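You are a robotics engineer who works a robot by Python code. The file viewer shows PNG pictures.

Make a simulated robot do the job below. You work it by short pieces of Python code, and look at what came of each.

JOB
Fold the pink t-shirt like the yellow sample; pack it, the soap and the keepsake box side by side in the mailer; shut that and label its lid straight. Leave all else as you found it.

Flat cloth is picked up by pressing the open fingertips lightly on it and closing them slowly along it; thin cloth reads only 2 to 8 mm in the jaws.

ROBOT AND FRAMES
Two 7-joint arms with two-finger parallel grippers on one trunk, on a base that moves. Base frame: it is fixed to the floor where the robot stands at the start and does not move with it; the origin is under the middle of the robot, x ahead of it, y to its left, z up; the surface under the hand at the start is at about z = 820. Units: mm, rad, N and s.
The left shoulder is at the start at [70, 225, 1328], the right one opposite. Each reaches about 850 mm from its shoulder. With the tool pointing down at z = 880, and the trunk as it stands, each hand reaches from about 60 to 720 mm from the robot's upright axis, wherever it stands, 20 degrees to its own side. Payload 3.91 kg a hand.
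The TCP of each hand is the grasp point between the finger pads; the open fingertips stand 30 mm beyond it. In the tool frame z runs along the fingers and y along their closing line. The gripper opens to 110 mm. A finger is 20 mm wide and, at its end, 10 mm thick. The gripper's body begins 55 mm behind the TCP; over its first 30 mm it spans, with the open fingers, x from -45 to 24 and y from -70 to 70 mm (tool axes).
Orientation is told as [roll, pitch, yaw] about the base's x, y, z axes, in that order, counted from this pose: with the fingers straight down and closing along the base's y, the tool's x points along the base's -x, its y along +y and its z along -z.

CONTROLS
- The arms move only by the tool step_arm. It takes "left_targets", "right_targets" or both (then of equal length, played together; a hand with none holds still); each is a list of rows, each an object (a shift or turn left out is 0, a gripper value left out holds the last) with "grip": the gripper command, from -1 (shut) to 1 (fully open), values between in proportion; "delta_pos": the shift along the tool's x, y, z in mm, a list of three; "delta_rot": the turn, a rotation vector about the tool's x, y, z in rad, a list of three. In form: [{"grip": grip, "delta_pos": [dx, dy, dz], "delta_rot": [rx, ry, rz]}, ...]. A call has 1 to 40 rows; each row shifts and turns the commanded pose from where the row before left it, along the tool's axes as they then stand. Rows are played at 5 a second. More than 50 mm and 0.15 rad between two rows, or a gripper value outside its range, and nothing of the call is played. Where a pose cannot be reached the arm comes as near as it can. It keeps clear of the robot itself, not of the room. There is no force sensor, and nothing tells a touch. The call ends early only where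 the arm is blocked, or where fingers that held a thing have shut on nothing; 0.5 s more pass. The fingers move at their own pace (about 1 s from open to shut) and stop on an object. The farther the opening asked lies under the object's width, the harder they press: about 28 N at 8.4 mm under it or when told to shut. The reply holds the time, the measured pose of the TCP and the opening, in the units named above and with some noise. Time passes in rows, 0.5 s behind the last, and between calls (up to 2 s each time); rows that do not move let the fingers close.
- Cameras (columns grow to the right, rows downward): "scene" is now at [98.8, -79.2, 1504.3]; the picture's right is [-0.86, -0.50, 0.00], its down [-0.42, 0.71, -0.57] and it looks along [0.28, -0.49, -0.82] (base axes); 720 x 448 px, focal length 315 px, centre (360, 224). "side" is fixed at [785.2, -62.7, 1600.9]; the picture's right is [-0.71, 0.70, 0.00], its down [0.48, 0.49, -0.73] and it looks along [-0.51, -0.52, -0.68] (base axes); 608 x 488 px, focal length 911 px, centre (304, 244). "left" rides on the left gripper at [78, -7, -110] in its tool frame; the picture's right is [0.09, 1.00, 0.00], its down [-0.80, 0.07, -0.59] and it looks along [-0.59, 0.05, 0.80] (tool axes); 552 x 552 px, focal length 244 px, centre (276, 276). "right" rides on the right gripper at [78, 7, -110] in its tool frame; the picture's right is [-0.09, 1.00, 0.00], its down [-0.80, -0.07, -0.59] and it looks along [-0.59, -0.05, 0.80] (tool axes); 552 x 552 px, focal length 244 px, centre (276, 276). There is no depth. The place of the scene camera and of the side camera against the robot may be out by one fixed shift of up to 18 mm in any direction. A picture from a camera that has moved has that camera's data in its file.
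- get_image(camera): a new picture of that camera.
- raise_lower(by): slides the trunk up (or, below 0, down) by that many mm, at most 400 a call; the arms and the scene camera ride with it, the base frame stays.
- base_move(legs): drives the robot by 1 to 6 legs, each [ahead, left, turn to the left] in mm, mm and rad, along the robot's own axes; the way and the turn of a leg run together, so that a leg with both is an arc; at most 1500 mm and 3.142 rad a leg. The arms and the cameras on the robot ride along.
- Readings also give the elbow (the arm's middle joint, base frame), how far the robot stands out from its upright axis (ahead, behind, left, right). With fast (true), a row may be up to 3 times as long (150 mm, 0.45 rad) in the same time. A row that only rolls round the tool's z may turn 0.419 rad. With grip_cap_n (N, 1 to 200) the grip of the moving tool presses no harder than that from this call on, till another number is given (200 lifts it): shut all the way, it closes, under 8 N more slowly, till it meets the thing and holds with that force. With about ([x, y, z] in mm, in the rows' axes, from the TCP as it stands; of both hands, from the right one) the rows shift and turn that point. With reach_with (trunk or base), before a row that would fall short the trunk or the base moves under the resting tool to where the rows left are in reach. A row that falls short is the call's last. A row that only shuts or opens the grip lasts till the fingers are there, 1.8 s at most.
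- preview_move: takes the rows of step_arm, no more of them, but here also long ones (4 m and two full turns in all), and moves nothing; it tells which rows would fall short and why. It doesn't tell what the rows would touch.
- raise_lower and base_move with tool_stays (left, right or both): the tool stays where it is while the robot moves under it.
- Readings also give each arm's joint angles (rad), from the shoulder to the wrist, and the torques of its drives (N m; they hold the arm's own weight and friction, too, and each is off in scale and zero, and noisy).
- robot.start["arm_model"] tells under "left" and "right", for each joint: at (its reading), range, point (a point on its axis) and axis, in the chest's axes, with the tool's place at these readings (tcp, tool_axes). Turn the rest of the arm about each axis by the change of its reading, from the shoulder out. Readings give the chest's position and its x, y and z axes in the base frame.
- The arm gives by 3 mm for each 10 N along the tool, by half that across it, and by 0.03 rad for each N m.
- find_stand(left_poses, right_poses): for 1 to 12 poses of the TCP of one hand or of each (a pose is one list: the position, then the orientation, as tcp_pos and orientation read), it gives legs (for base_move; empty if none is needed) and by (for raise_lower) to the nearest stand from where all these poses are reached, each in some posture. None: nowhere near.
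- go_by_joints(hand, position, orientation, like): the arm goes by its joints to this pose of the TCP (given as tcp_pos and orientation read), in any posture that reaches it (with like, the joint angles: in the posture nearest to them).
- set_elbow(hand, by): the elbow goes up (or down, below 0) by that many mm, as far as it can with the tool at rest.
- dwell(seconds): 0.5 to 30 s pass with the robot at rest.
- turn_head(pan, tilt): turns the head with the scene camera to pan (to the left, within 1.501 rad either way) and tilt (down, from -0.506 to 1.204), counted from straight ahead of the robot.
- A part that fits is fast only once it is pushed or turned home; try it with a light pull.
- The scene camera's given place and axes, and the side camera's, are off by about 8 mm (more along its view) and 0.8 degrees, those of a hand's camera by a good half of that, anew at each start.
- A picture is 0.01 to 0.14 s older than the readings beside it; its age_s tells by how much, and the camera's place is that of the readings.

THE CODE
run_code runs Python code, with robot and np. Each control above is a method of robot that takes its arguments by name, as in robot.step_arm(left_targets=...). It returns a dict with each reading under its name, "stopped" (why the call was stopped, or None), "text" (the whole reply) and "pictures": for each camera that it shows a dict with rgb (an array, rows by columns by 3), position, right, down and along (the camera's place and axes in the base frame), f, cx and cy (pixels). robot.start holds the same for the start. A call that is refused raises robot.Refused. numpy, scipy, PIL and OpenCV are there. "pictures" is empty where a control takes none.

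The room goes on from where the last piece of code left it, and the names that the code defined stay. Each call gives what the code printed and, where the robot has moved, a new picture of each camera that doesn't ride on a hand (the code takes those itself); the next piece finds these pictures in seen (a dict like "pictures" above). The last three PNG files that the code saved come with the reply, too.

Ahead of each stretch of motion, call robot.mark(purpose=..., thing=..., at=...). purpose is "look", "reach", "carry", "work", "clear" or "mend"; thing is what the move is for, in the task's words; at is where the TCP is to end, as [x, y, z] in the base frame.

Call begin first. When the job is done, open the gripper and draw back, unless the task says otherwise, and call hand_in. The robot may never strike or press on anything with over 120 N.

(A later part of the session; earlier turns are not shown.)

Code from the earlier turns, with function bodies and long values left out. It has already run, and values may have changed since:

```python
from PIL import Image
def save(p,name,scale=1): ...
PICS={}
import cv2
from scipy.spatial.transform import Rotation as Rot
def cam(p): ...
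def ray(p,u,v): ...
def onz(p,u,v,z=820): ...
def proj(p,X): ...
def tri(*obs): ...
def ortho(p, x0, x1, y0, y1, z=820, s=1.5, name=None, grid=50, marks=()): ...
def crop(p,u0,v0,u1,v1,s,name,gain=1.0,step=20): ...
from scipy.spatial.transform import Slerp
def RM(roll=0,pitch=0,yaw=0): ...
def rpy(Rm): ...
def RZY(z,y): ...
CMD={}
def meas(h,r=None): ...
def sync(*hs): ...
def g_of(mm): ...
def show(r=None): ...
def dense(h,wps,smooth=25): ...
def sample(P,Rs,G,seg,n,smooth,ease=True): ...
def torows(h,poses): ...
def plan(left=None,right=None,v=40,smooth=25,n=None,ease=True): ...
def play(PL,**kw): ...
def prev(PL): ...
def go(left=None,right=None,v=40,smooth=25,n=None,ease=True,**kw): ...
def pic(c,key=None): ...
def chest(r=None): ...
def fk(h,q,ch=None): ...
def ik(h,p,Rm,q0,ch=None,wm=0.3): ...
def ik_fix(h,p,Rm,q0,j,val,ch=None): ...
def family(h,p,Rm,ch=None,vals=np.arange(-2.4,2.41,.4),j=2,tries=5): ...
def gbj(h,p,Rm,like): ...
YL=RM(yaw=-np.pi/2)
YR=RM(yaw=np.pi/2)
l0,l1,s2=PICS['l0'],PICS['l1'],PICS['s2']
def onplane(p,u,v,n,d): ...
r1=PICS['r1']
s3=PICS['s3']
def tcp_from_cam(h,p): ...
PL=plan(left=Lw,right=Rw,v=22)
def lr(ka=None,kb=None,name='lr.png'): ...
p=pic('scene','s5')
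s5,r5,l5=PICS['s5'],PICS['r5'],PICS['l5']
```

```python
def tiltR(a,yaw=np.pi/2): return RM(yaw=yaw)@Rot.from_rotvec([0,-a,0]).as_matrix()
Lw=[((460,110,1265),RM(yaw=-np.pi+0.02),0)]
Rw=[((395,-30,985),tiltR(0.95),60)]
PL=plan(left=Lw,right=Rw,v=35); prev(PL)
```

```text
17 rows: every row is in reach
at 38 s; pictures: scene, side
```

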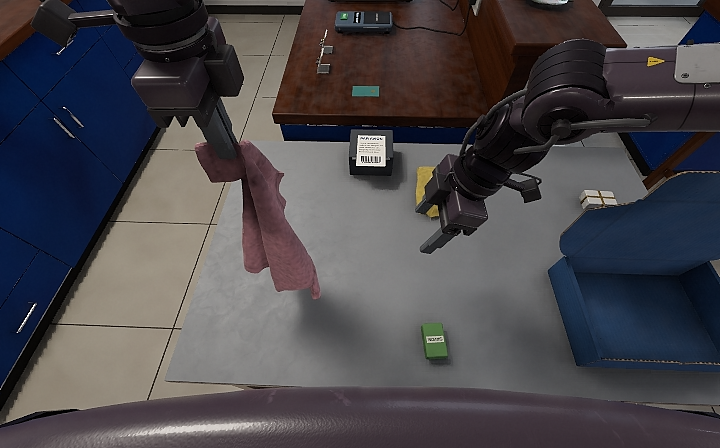

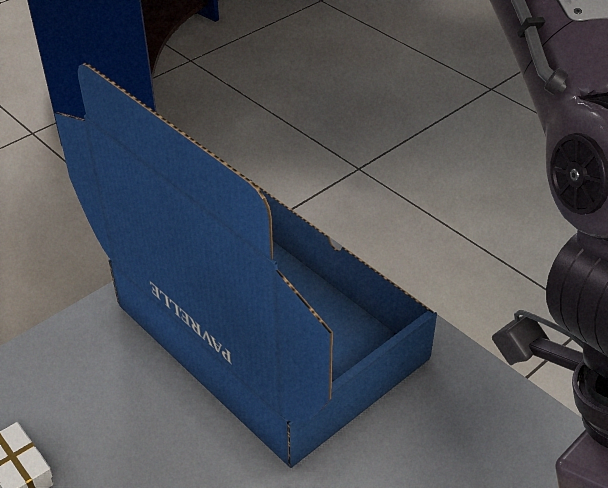

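```python
robot.mark(purpose='reach',thing='pink t-shirt',at=[395,-30,985])
play(PL);show()
```

```text
t 42.0 stopped None | base [-1.6, 1.9, 0.001] chest z 1327.3
left [ 460.2  109.6 1264.8] [-0.004, -0.004, -3.122] open 3.4 err [ 0.2 -0.4 -0.2] elbow [231.0, 315.0, 1565.0] q [2.59, 0.36, -2.24, 1.79, -1.16, 0.86, -0.27]
right [396.3 -30.2 985.3] [0.007, -0.95, 1.566] open 60.9 err [ 1.3 -0.2  0.3] elbow [267.0, -451.0, 1304.0] q [1.51, 0.9, -2.15, 1.98, -0.2, 0.26, 1.0]
at 42 s; pictures: scene, side
```

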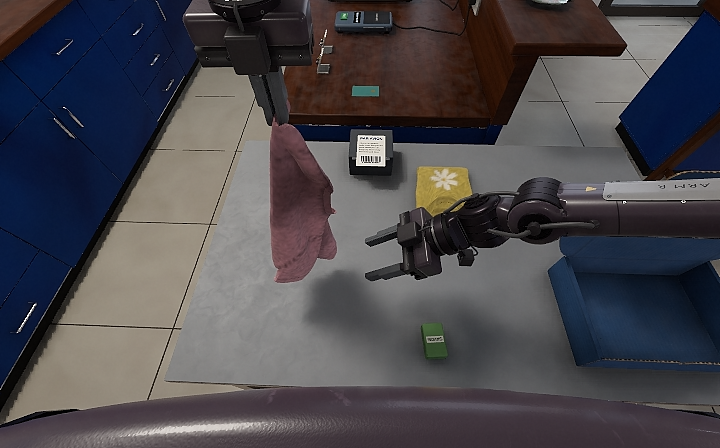

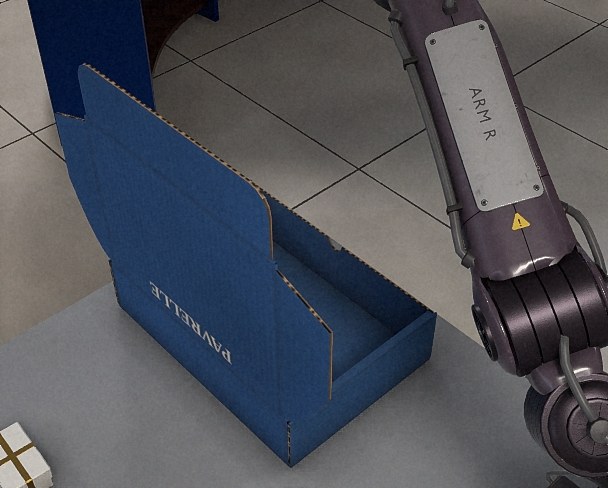

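```python
p=pic('scene','s6'); crop(p,220,100,420,330,4.5,'c1.png',gain=1.2)
a,b=lr('l6','r6')
crop(b,200,170,360,330,6,'c2.png',gain=1.2,step=10)
```

```text
at 45 s; pictures: c1.png, lr.png, c2.png
```

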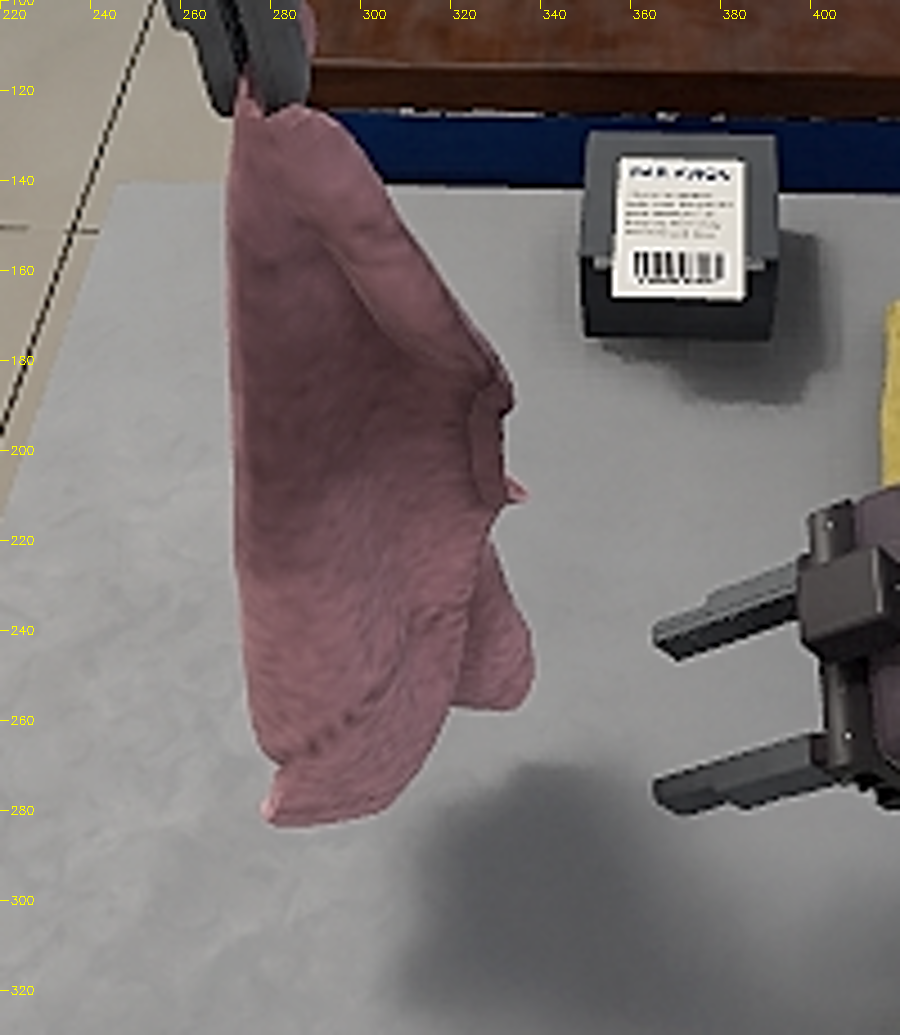

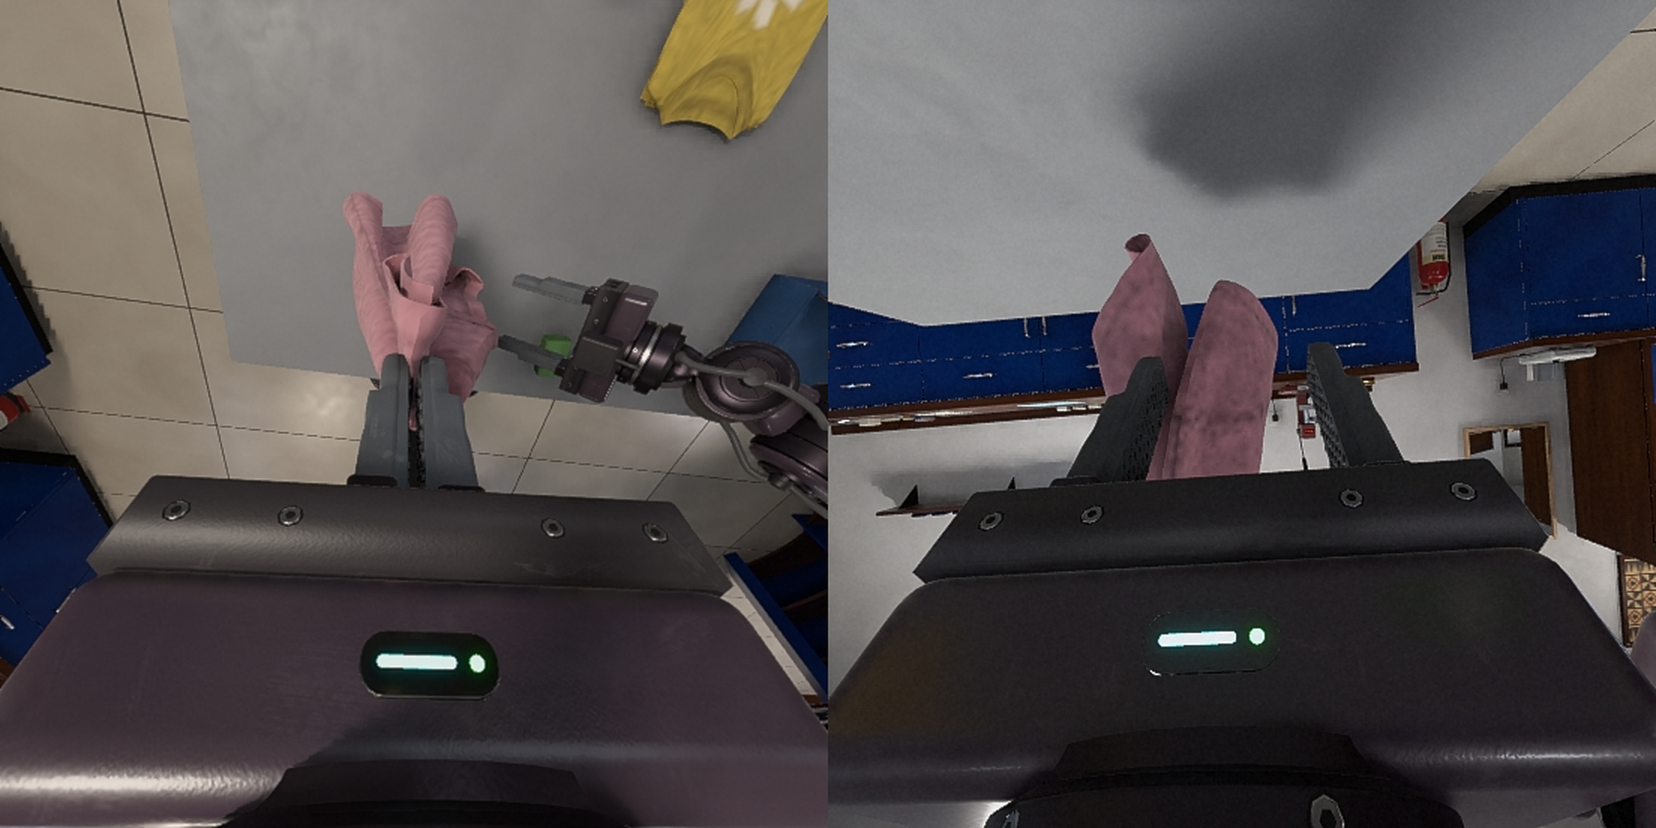

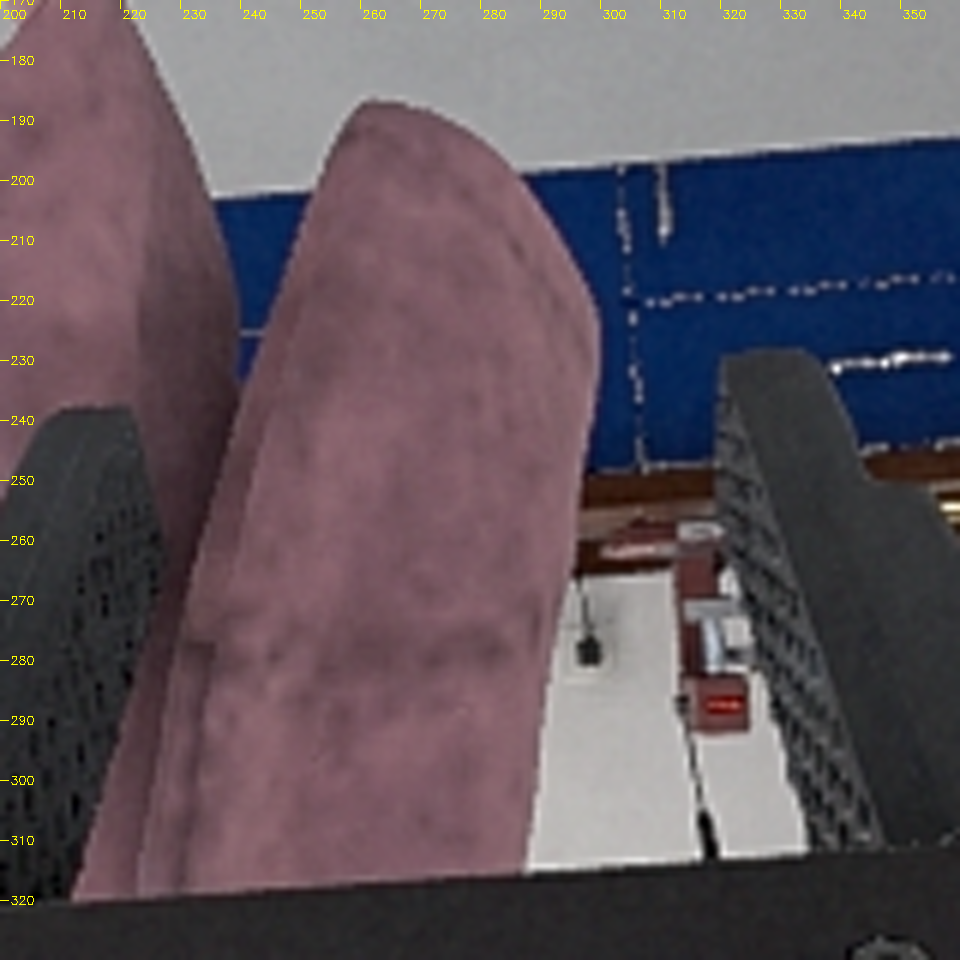

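```python
s6,r6,l6=PICS['s6'],PICS['r6'],PICS['l6']
def tips(p,Rm,op):
    out=[]
    for sy in(-1,1):
        for sx in(-10,10):
            for yy in(op/2,op/2+10): out.append(p+Rm@np.array([sx,sy*yy,30]))
    return np.array(out)
def overlay(pp,pts,u0,v0,u1,v1,s,name,gain=1.3,lines=()):
    im=crop(pp,u0,v0,u1,v1,s,None,gain,step=10 if s>=5 else 20)
    for X in pts:
        u,v=proj(pp,X); cv2.circle(im,(int((u-u0)*s),int((v-v0)*s)),3,(255,0,0),-1)
    for Ln in lines:
        uv=proj(pp,np.array(Ln)); cv2.polylines(im,[np.round((uv-[u0,v0])*s).astype(np.int32)],False,(0,255,0),1)
    if name: Image.fromarray(im).save(name)
    return im
i1=overlay(s6,tips(*meas('right'),61),350,220,410,290,10,None)
i2=overlay(s6,tips(*meas('left'),3.4),250,80,310,150,10,None)
Image.fromarray(np.hstack([i1,i2])).save('c1.png')
i1=overlay(s3,tips(np.array([449.9,176.8,999.5]),YL,110),240,210,300,280,10,None)
i2=overlay(s3,tips(np.array([484.4,-20.2,984.7]),YR,110),350,190,410,260,10,None)
Image.fromarray(np.hstack([i1,i2])).save('c2.png')
print(tri((s6,306,280),(r6,262,187)),tri((s6,279,281),(r6,300,225)),tri((s6,322,235),(r6,232,278)))
```

```text
(array([404.97538695, 112.82034733, 883.4651321 ]), [8.513925710038054, 8.513925710038151]) (array([372.9956949 , 155.1972193 , 926.82319263]), [2.7200090530538397, 2.720009053053725]) (array([444.64236093,  70.62134262, 986.86838634]), [0.822477486338653, 0.8224774863387637])
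at 45 s; pictures: c1.png, c2.png
```

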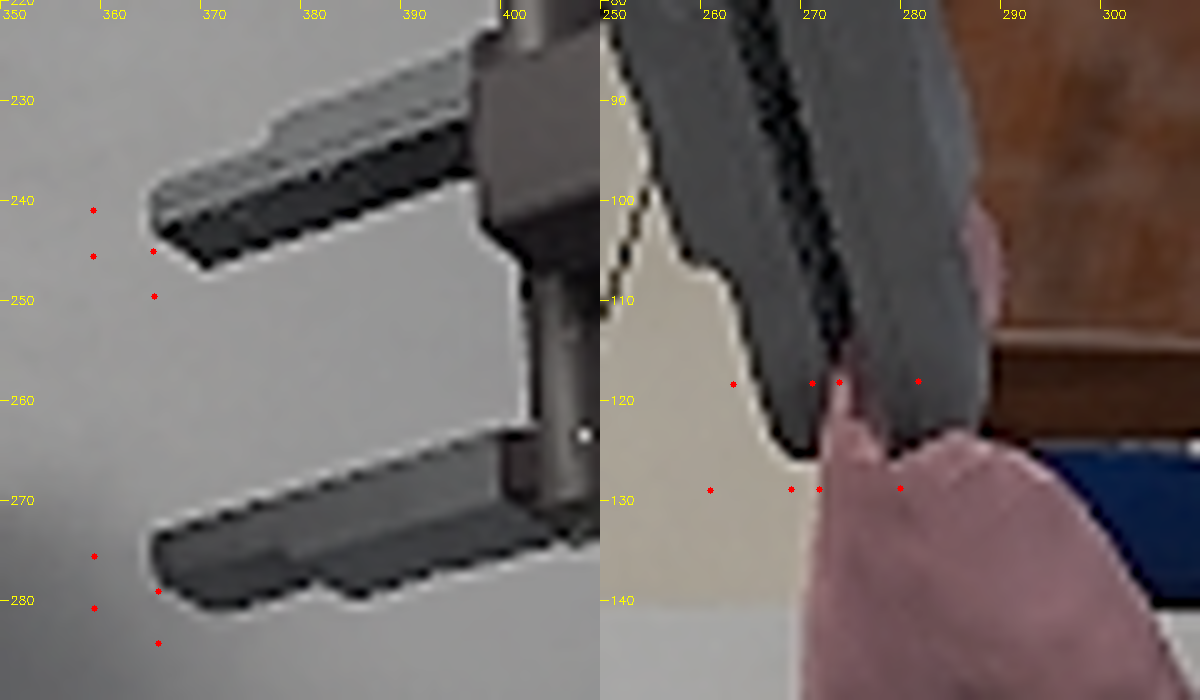

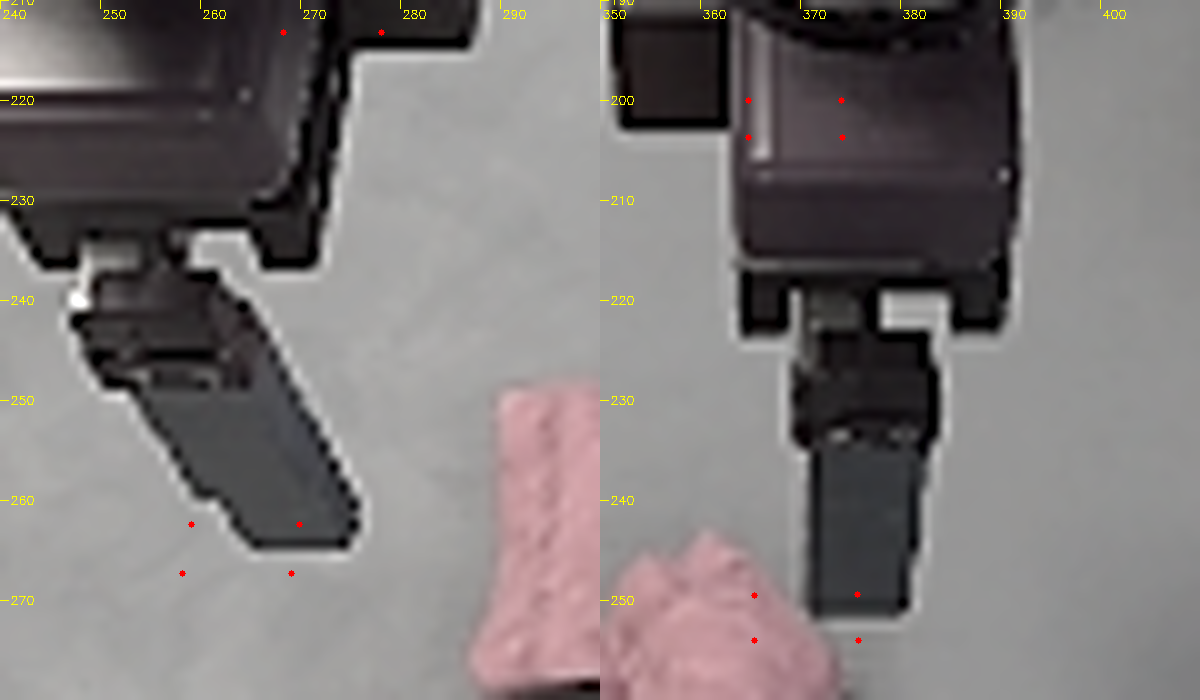

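```python
def fixhead(p):
    if p.get('fixed'): return p
    o,r_,d,a,f,cx,cy=cam(p); M=np.stack([r_,d,a],1)
    M=M@Rot.from_rotvec([-2.6/315,-5.6/315,0]).as_matrix()
    q=dict(p); q['right'],q['down'],q['along']=M[:,0],M[:,1],M[:,2]; q['fixed']=True
    return q
_pic=pic
def pic(c,key=None):
    p=robot.get_image(camera=c)['pictures'][c]
    if c=='scene': p=fixhead(p)
    if key: PICS[key]=p
    return p
for k in list(PICS):
    if k[0]=='s' and k[1].isdigit(): PICS[k]=fixhead(PICS[k])
s6=PICS['s6'];s2=PICS['s2']
print(proj(s6,tips(*meas('right'),61)).round(1))
print(tri((s6,306,280),(r6,262,187)),tri((s6,279,281),(r6,300,225)),tri((s6,322,235),(r6,232,278)))
print('disp',tri((l1,454,289.5),(r1,84,252.5),(s2,349.8,175)))
b=pic('right','r6b'); p=pic('scene','s6b')
print(np.abs(b['rgb'].astype(float)-r6['rgb']).mean())
crop(b,200,170,360,330,6,'c2.png',gain=1.2,step=10)
crop(p,270,190,350,295,9,'c1.png',gain=1.3,step=10)
```

```text
[[365.  243. ]
 [365.  238.4]
 [371.  247.1]
 [371.  242.5]
 [365.  272.9]
 [365.  278.2]
 [371.4 276.5]
 [371.5 281.7]]
(array([403.65755469, 125.95106011, 877.81793464]), [11.086961874119764, 11.086961874119872]) (array([370.39032389, 167.60375913, 923.61018522]), [0.6940091611002278, 0.694009161100255]) (array([443.81469101,  80.79916734, 985.28854348]), [4.354936933071222, 4.354936933071371])
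disp (array([733.50106253,  41.3396221 , 823.54475448]), [1.204999221034518, 4.596824078737197, 5.7692154964385285])
2.561979276062452
at 45 s; pictures: c2.png, c1.png
```

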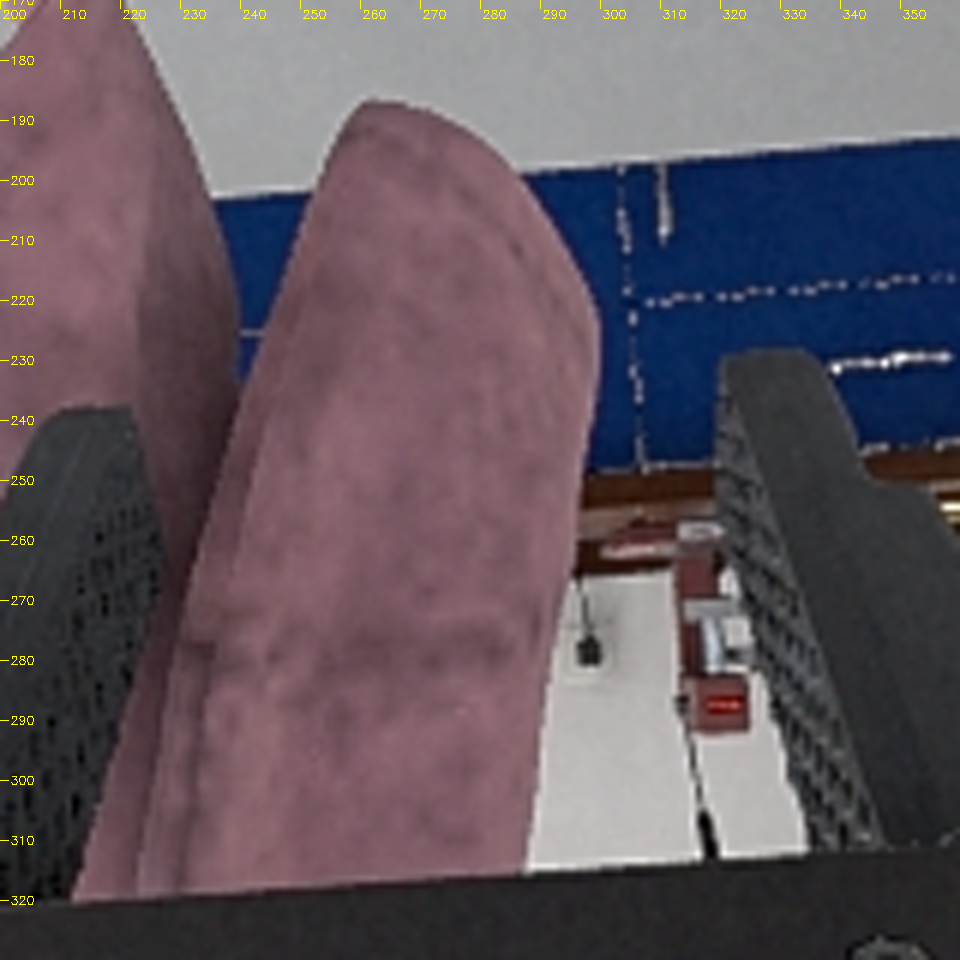

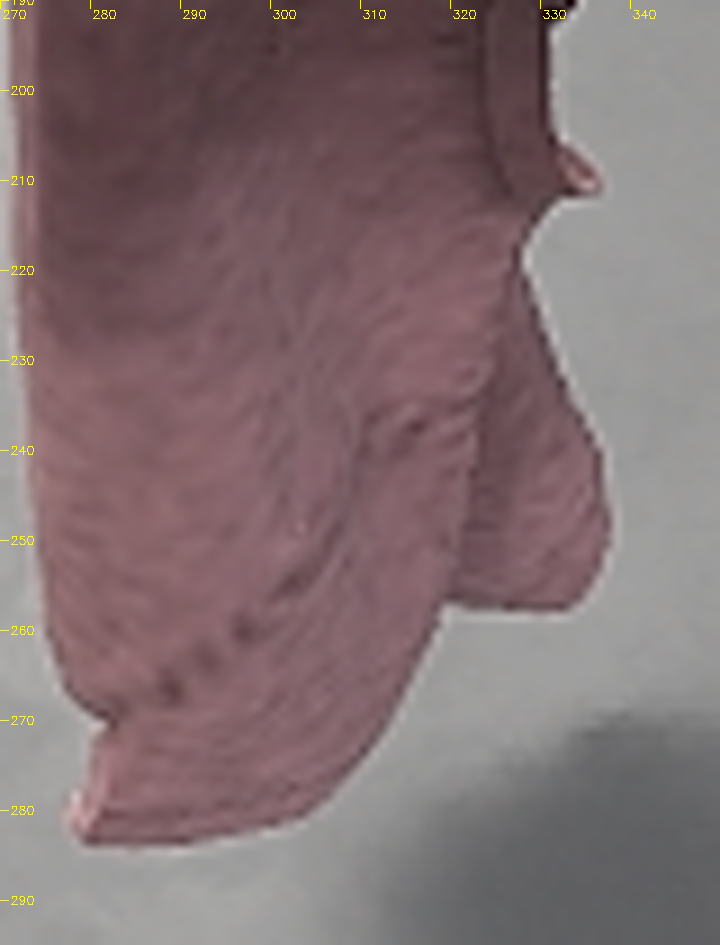

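```python
def polyi(pts,n=60):
    pts=np.array(pts,float);s=np.r_[0,np.cumsum(np.linalg.norm(np.diff(pts,axis=0),axis=1))];t=np.linspace(0,s[-1],n)
    return np.stack([np.interp(t,s,pts[:,0]),np.interp(t,s,pts[:,1])],1)
def match_edge(pa,pts,pb,poly):
    out=[]
    for uv in pts:
        best=min((tri((pa,*uv),(pb,*w)) for w in polyi(poly)),key=lambda t:t[1][0]); out.append(best[0]); print(uv,best[0].round(1),round(best[1][0],1))
    return out
edge=[(328,217),(324,232),(322,242),(319,257),(315,266),(310,274),(304,280.5),(297,282.5),(285,284),(279,283)]
match_edge(r6,[(230,278),(236,256),(243,236),(248,215),(253,200),(259,188),(275,190),(290,204),(299,222)],s6,edge)
print(tri((s6,334,257),(r6,180,225)),tri((s6,338,248),(r6,176,228)))
```

```text
(230, 278) [449.4  76.8 987.4] 0.6
(236, 256) [442.2  82.7 965.1] 0.2
(243, 236) [434.9  87.8 944.9] 0.5
(248, 215) [428.7  93.2 922.2] 0.5
(253, 200) [423.1  99.2 905.2] 0.7
(259, 188) [415.3 108.2 889.2] 0.6
(275, 190) [398.5 115.5 890.9] 0.2
(290, 204) [382.1 120.4 906.8] 0.3
(299, 222) [374.3 113.6 930.2] 0.4
(array([455.26437045,  55.36317441, 924.84664518]), [30.90342614392474, 30.903426143924737]) (array([464.602823  ,  49.33664203, 930.5670193 ]), [22.933249930156403, 22.933249930156514])
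at 45 s; pictures: none, as the robot has not moved
```

```python
Rs_=tiltR(1.05,2.16); d=Rs_[:,2]; print(d)
Tg=np.array([431,91,930.])-6*d
PL=plan(right=[(Tg-48*d,Rs_,44)],v=30); prev(PL)
robot.mark(purpose='reach',thing='pink t-shirt',at=Tg.round().tolist())
play(PL);show()
b=pic('right','r7'); p=pic('scene','s7')
overlay(b,[(442.2,82.7,965.1),(434.9,87.8,944.9),(428.7,93.2,922.2),(423.1,99.2,905.2),(415.3,108.2,889.2)],140,100,420,330,4,'c2.png',lines=[[Tg-18*d,Tg+30*d]])
crop(p,260,170,400,300,7,'c1.png',gain=1.3,step=10)
```

```text
[-0.48202635  0.72116132 -0.49757105]
9 rows: every row is in reach
t 47.4 stopped None | base [-1.6, 1.9, 0.001] chest z 1327.3
left [ 460.2  110.6 1264.8] [-0.004, -0.004, -3.122] open 3.4 err [ 0.2  0.6 -0.2] elbow [230.0, 316.0, 1565.0] q [2.59, 0.36, -2.24, 1.79, -1.16, 0.86, -0.27]
right [458.1  52.6 956.3] [0.002, -1.051, 2.159] open 44.2 err [ 1.1  0.5 -0.6] elbow [358.0, -293.0, 1277.0] q [1.44, 0.28, -2.15, 1.2, -0.28, 1.0, 0.79]
at 48 s; pictures: scene, side, c2.png, c1.png
```

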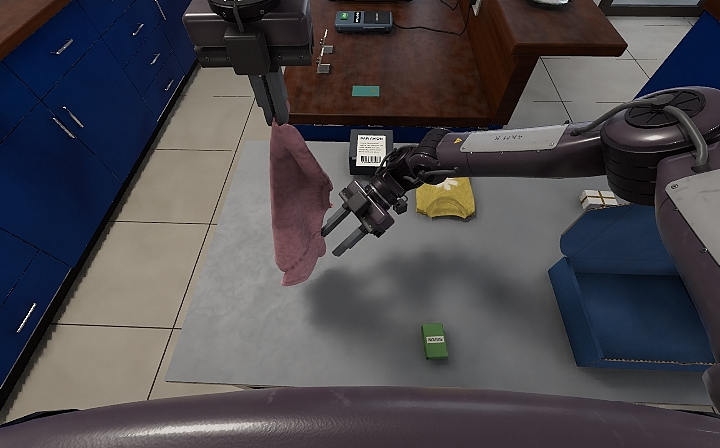

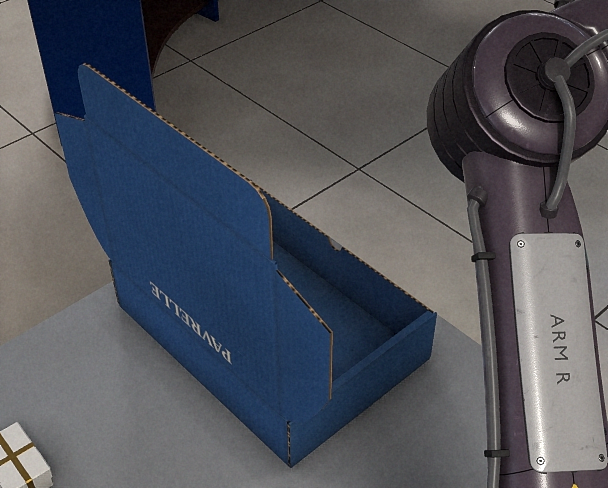

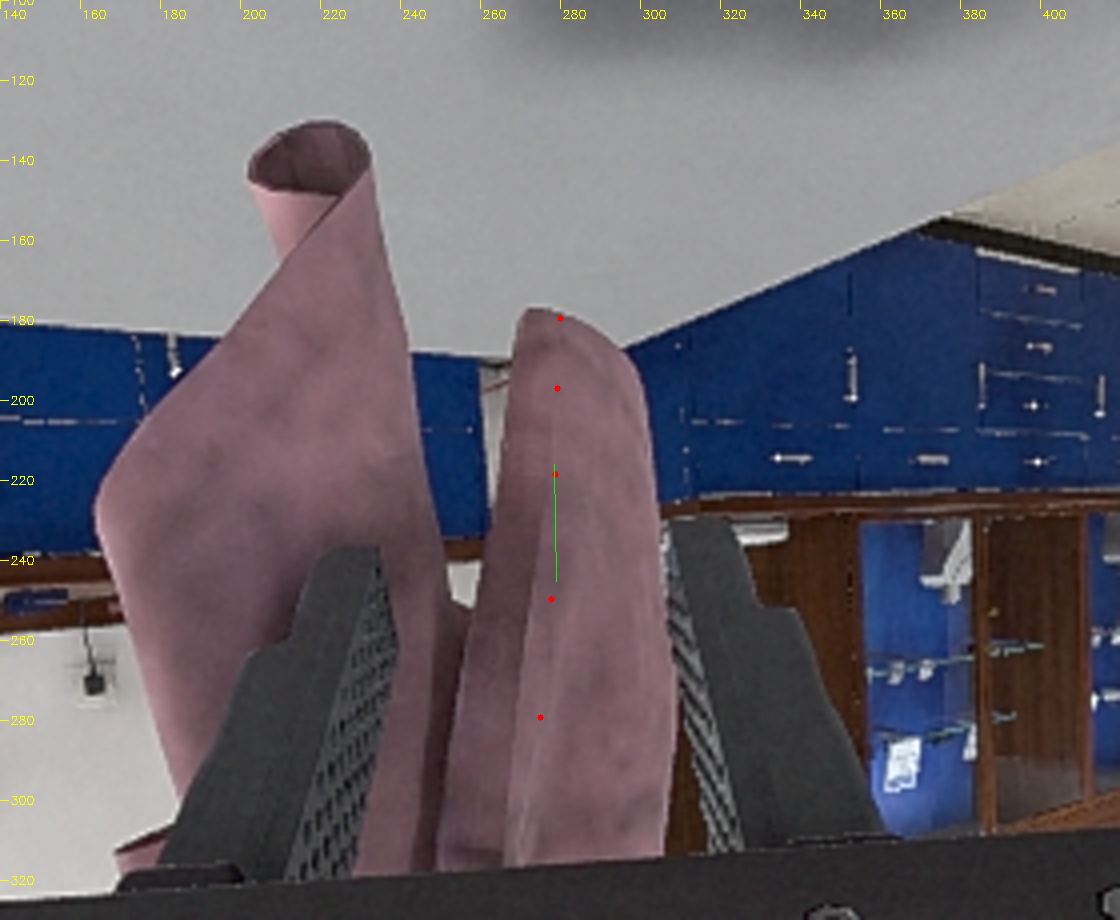

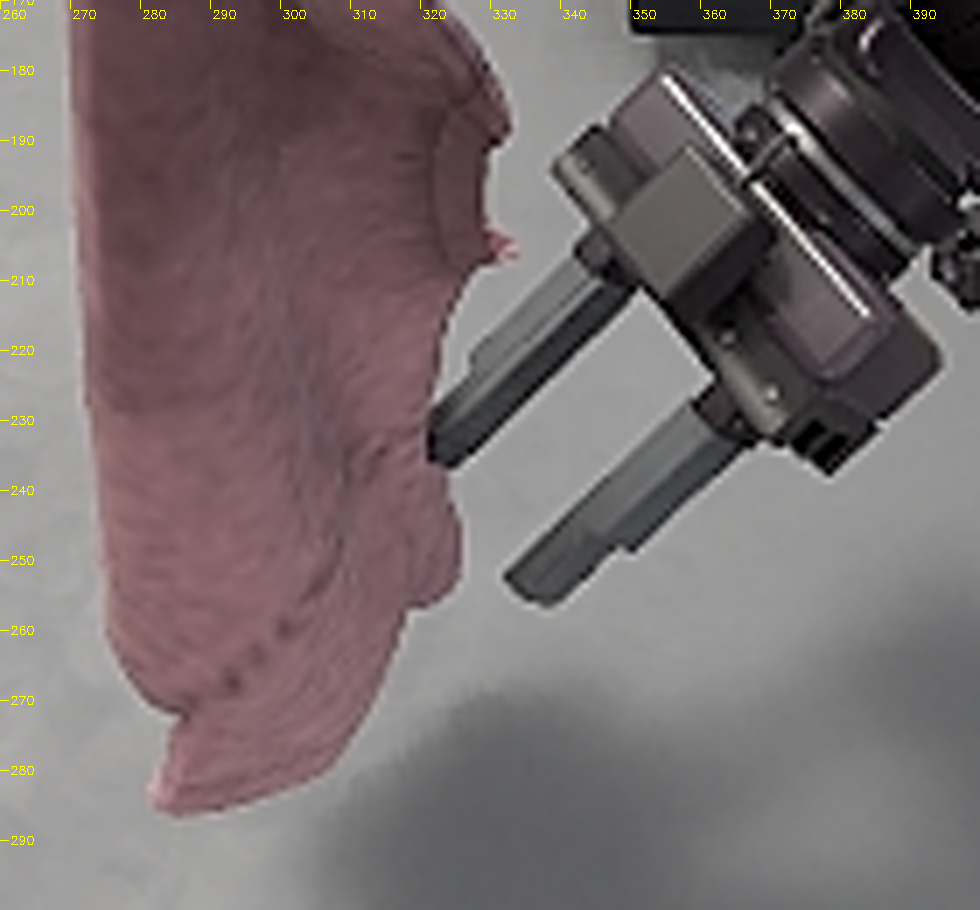

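```python
go(right=[(Tg+3*d,Rs_,44)],v=20)
go(right=[(Tg+3*d,Rs_,0)],n=1)
b=pic('right','r8'); p=pic('scene','s8')
crop(b,140,100,420,330,4,'c2.png',gain=1.3)
crop(p,260,170,400,300,7,'c1.png',gain=1.3,step=10)
```

```text
t 49.5 stopped None | base [-1.6, 1.9, 0.001] chest z 1327.3
left [ 460.2  110.7 1264.8] [-0.004, -0.004, -3.121] open 3.4 err [ 0.2  0.7 -0.2] elbow [231.0, 316.0, 1564.9] q [2.59, 0.36, -2.24, 1.79, -1.16, 0.86, -0.27]
right [433.1  89.  931.4] [0.0, -1.051, 2.159] open 44.2 err [ 0.7  0.2 -0.1] elbow [358.0, -273.0, 1256.0] q [1.36, 0.22, -2.13, 1.19, -0.27, 0.91, 0.79]
t 51.0 stopped None | base [-1.6, 1.9, 0.001] chest z 1327.3
left [ 460.2  110.7 1264.8] [-0.004, -0.004, -3.121] open 3.4 err [ 0.2  0.7 -0.2] elbow [231.0, 316.0, 1564.9] q [2.59, 0.36, -2.24, 1.79, -1.16, 0.86, -0.27]
right [433.1  89.  931.2] [0.005, -1.051, 2.152] open 2.4 err [ 0.7  0.2 -0.3] elbow [358.0, -273.0, 1256.0] q [1.36, 0.22, -2.13, 1.19, -0.27, 0.91, 0.79]
at 52 s; pictures: scene, side, c2.png, c1.png
```

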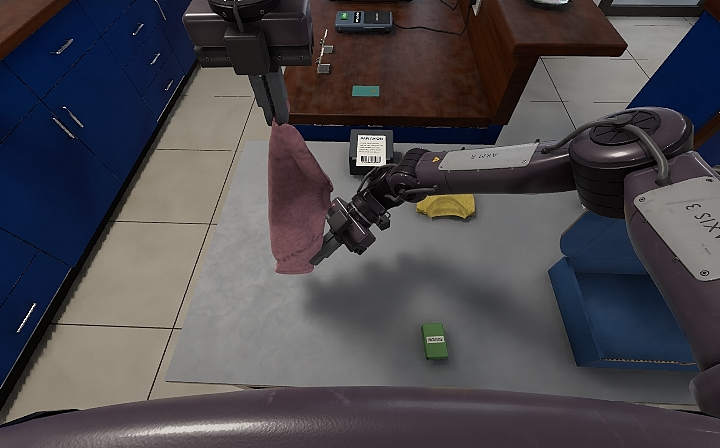

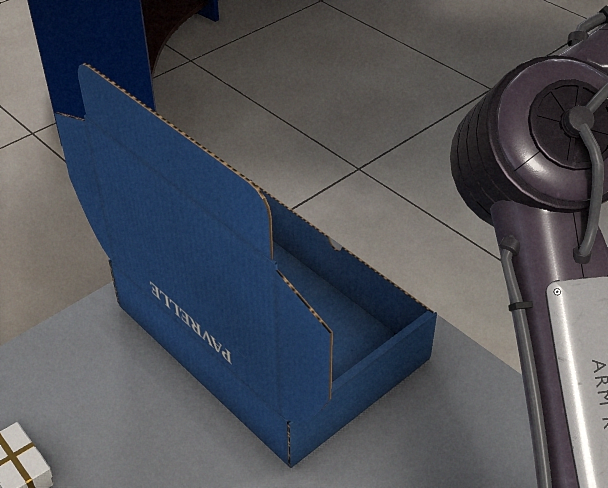

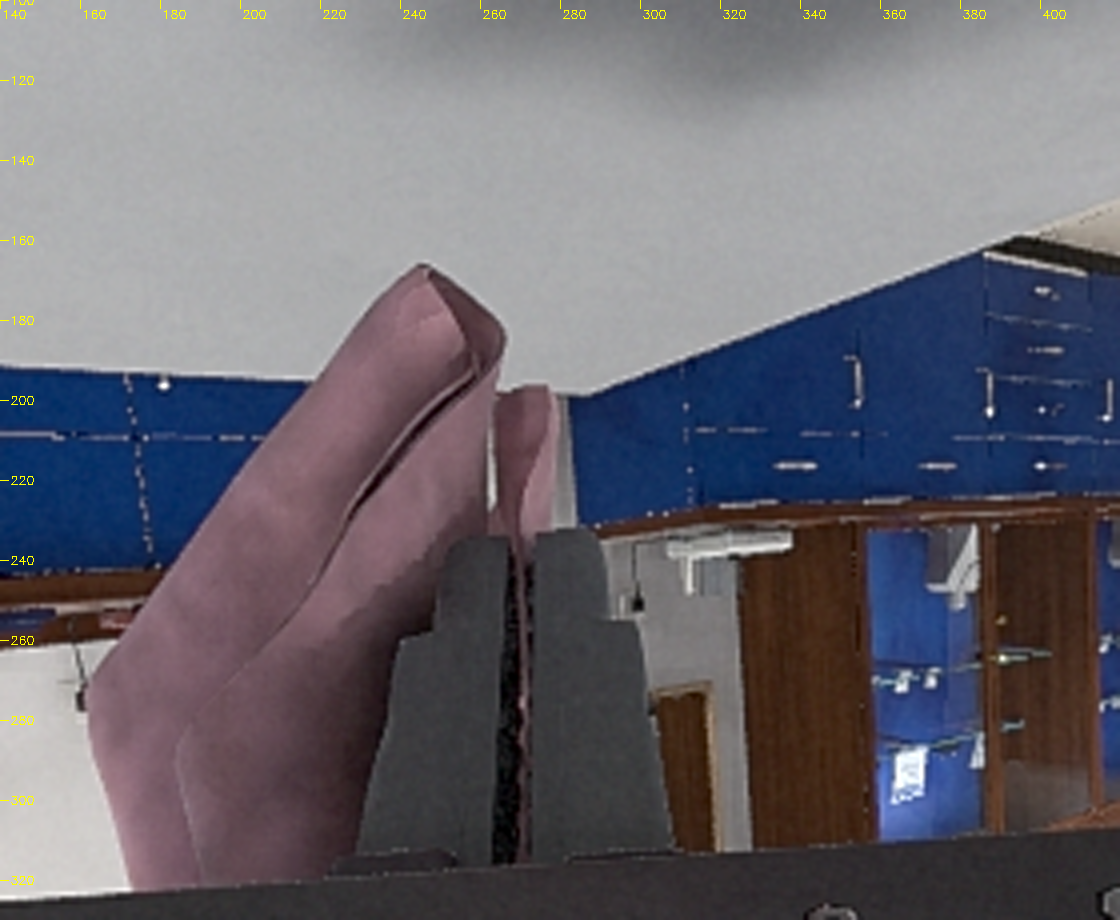

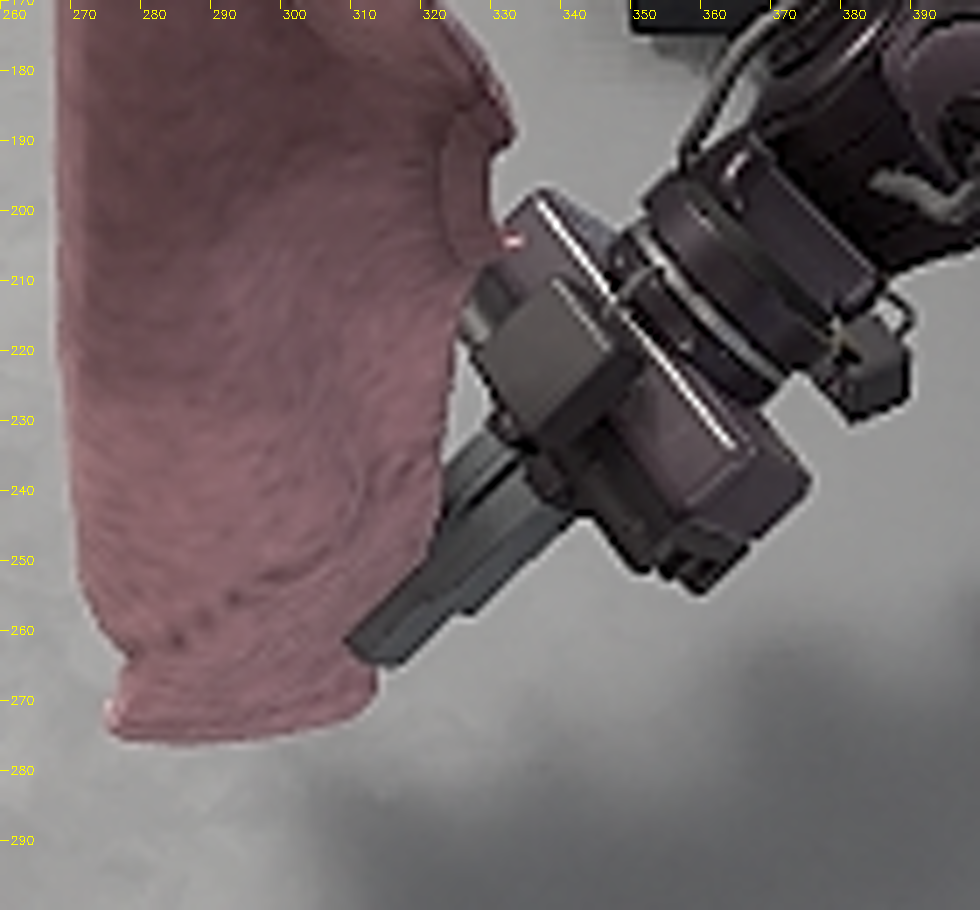

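```python
def slerp(A,B,t): return Slerp([0,1],Rot.from_matrix([A,B]))(t).as_matrix()
def tip(h): return CMD[h][0]+30*CMD[h][1][:,2]
def T(tipp,Rm): return np.array(tipp,float)-30*Rm[:,2]
La,Ra=tip('left'),tip('right'); print(La,Ra,np.linalg.norm(La-Ra))
RL1=tiltR(0.3,-np.pi/2); RR1=tiltR(0.0)
Lb=np.array([370,235,1185.]); v0=(Ra-La)/np.linalg.norm(Ra-La); v1=np.array([0,-1.,0])
Lw=[];Rw=[]
for t in np.linspace(0,1,9)[1:]:
    Lt=La+(Lb-La)*t; v=v0*np.cos(t*np.pi/2)+v1*np.sin(t*np.pi/2); v/=np.linalg.norm(v)
    Rl=slerp(CMD['left'][1],RL1,min(1,t*1.15)); Rr=slerp(CMD['right'][1],RR1,t)
    Lw.append((T(Lt,Rl),Rl,0)); Rw.append((T(Lt+v*308,Rr),Rr,0))
print(np.array([w[0] for w in Rw]).round())
PL=plan(left=Lw,right=Rw,v=32); prev(PL)
```

```text
[ 460.  110. 1235.] [417.98528866 110.47135573 916.56558171] 321.19454680738016
[[ 422.   46.  947.]
 [ 411.    5.  961.]
 [ 401.  -30.  986.]
 [ 393.  -59. 1020.]
 [ 386.  -79. 1062.]
 [ 380.  -88. 1110.]
 [ 375.  -86. 1161.]
 [ 370.  -73. 1215.]]
21 rows: every row is in reach
at 53 s; pictures: scene, side
```

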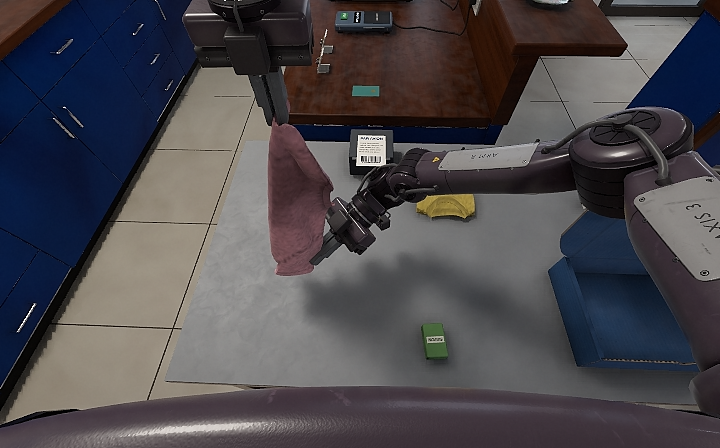

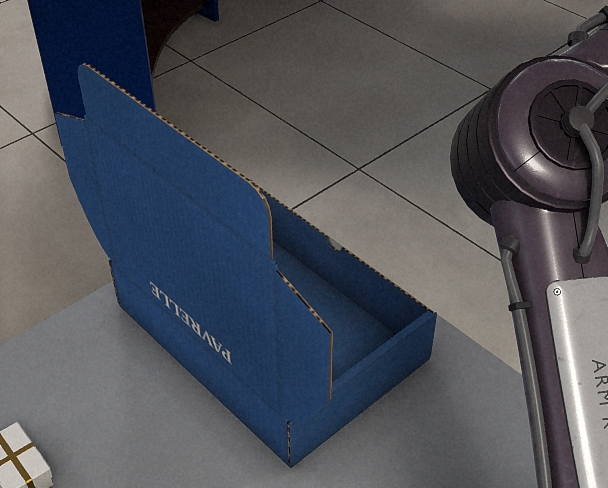

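```python
robot.mark(purpose='work',thing='pink t-shirt',at=[370,-73,1215])
play(PL);show()
```

```text
t 58.7 stopped None | base [-1.6, 1.9, 0.001] chest z 1327.4
left [ 370.   244.1 1213.2] [0.0, -0.304, -1.571] open 3.4 err [ 0.   0.2 -0.5] elbow [136.0, 502.0, 1422.0] q [2.64, 1.23, -2.24, 2.21, -1.4, 0.64, 0.99]
right [ 370.5  -72.  1215.1] [0.002, -0.002, 1.573] open 2.4 err [0.5 1.  0.1] elbow [252.0, -345.0, 1534.0] q [2.45, 0.47, -1.96, 2.12, -1.19, 0.67, 1.62]
at 59 s; pictures: scene, side
```

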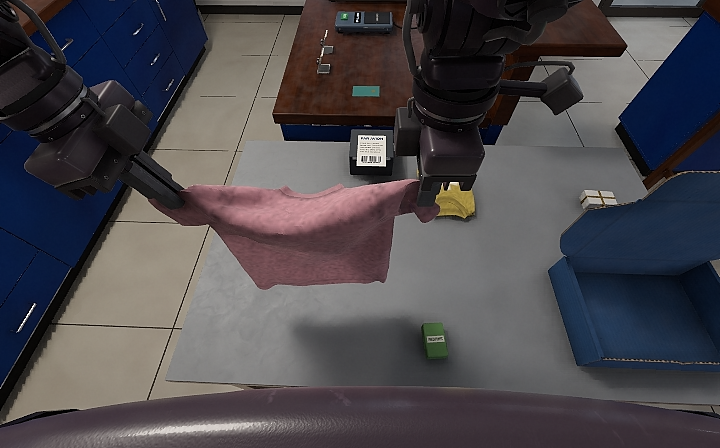

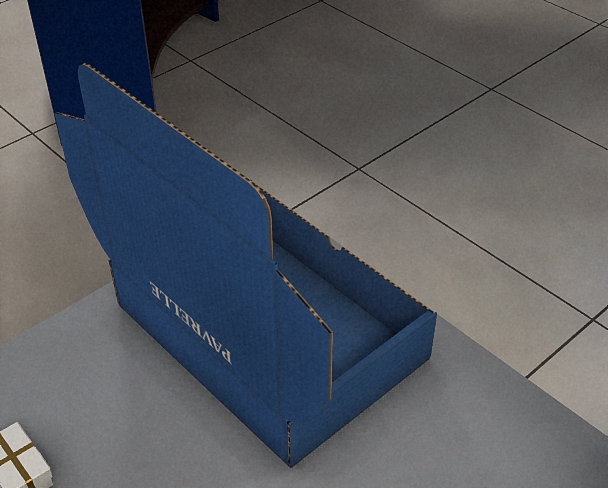

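```python
p=pic('scene','s9'); crop(p,110,120,490,400,3.2,'c1.png',gain=1.3)
a,b=lr('l9','r9')
```

```text
at 59 s; pictures: c1.png, lr.png
```

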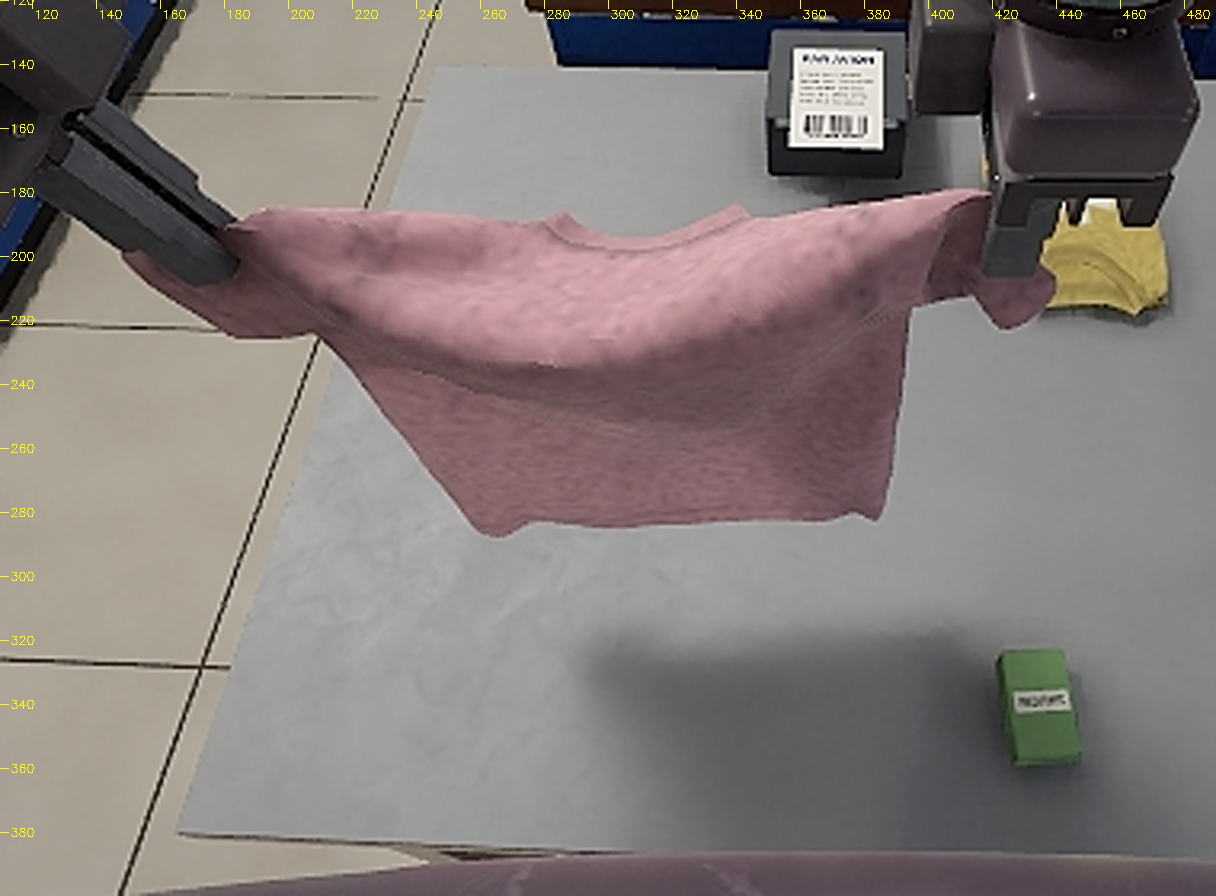

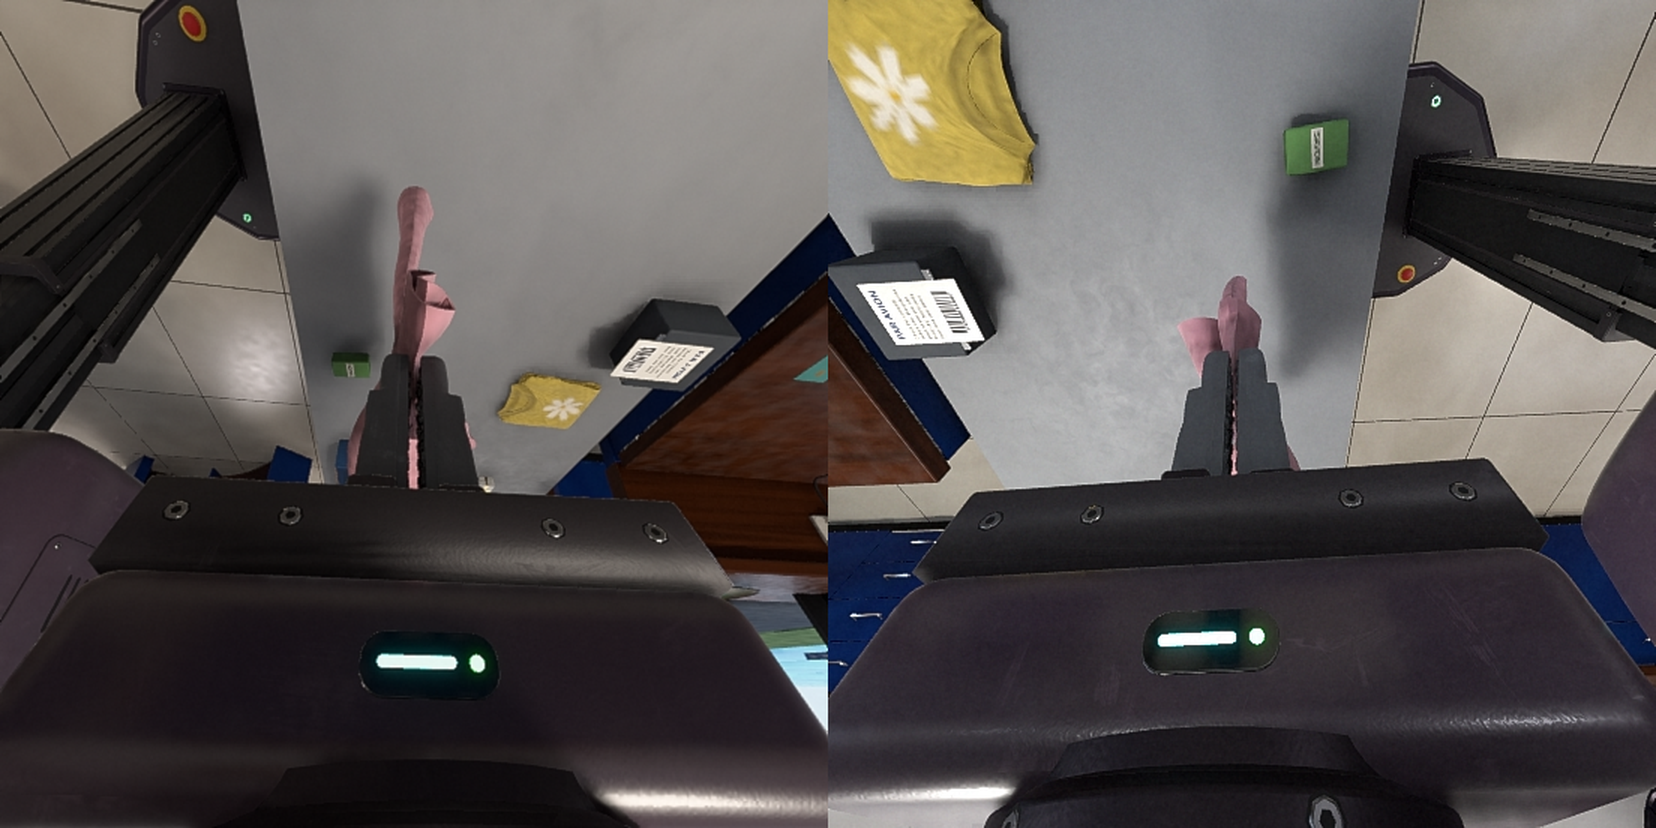

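```python
s9,l9,r9=PICS['s9'],PICS['l9'],PICS['r9']
print(tri((s9,262,287),(l9,277,125)),tri((s9,384,282),(r9,273,185)))
def both(tips,yc=60,half=154):
    Lw=[];Rw=[]
    for x,z,Rl,Rr in tips:
        Lw.append((T((x,yc+half,z),Rl),Rl,0)); Rw.append((T((x,yc-half,z),Rr),Rr,0))
    return Lw,Rw
RLf=RM(yaw=-np.pi/2+0.3); RRf=RM(yaw=np.pi/2-0.1)
Lw,Rw=both([(290,1150,RL1,RR1),(310,1105,RL1,RR1),(400,1030,tiltR(.2,-np.pi/2+.1),RR1),(490,930,tiltR(.1,-np.pi/2+.2),RRf),(545,860,RLf,RRf),(565,832,RLf,RRf)])
PL=plan(left=Lw,right=Rw,v=30); prev(PL)
```

```text
(array([364.30286138, 200.61937364, 918.50876192]), [4.389540211372665, 4.389540211372651]) (array([376.83972548, -33.49719608, 910.6046895 ]), [3.51100823486643, 3.5110082348663125])
20 rows: every row is in reach
at 59 s; pictures: scene, side
```

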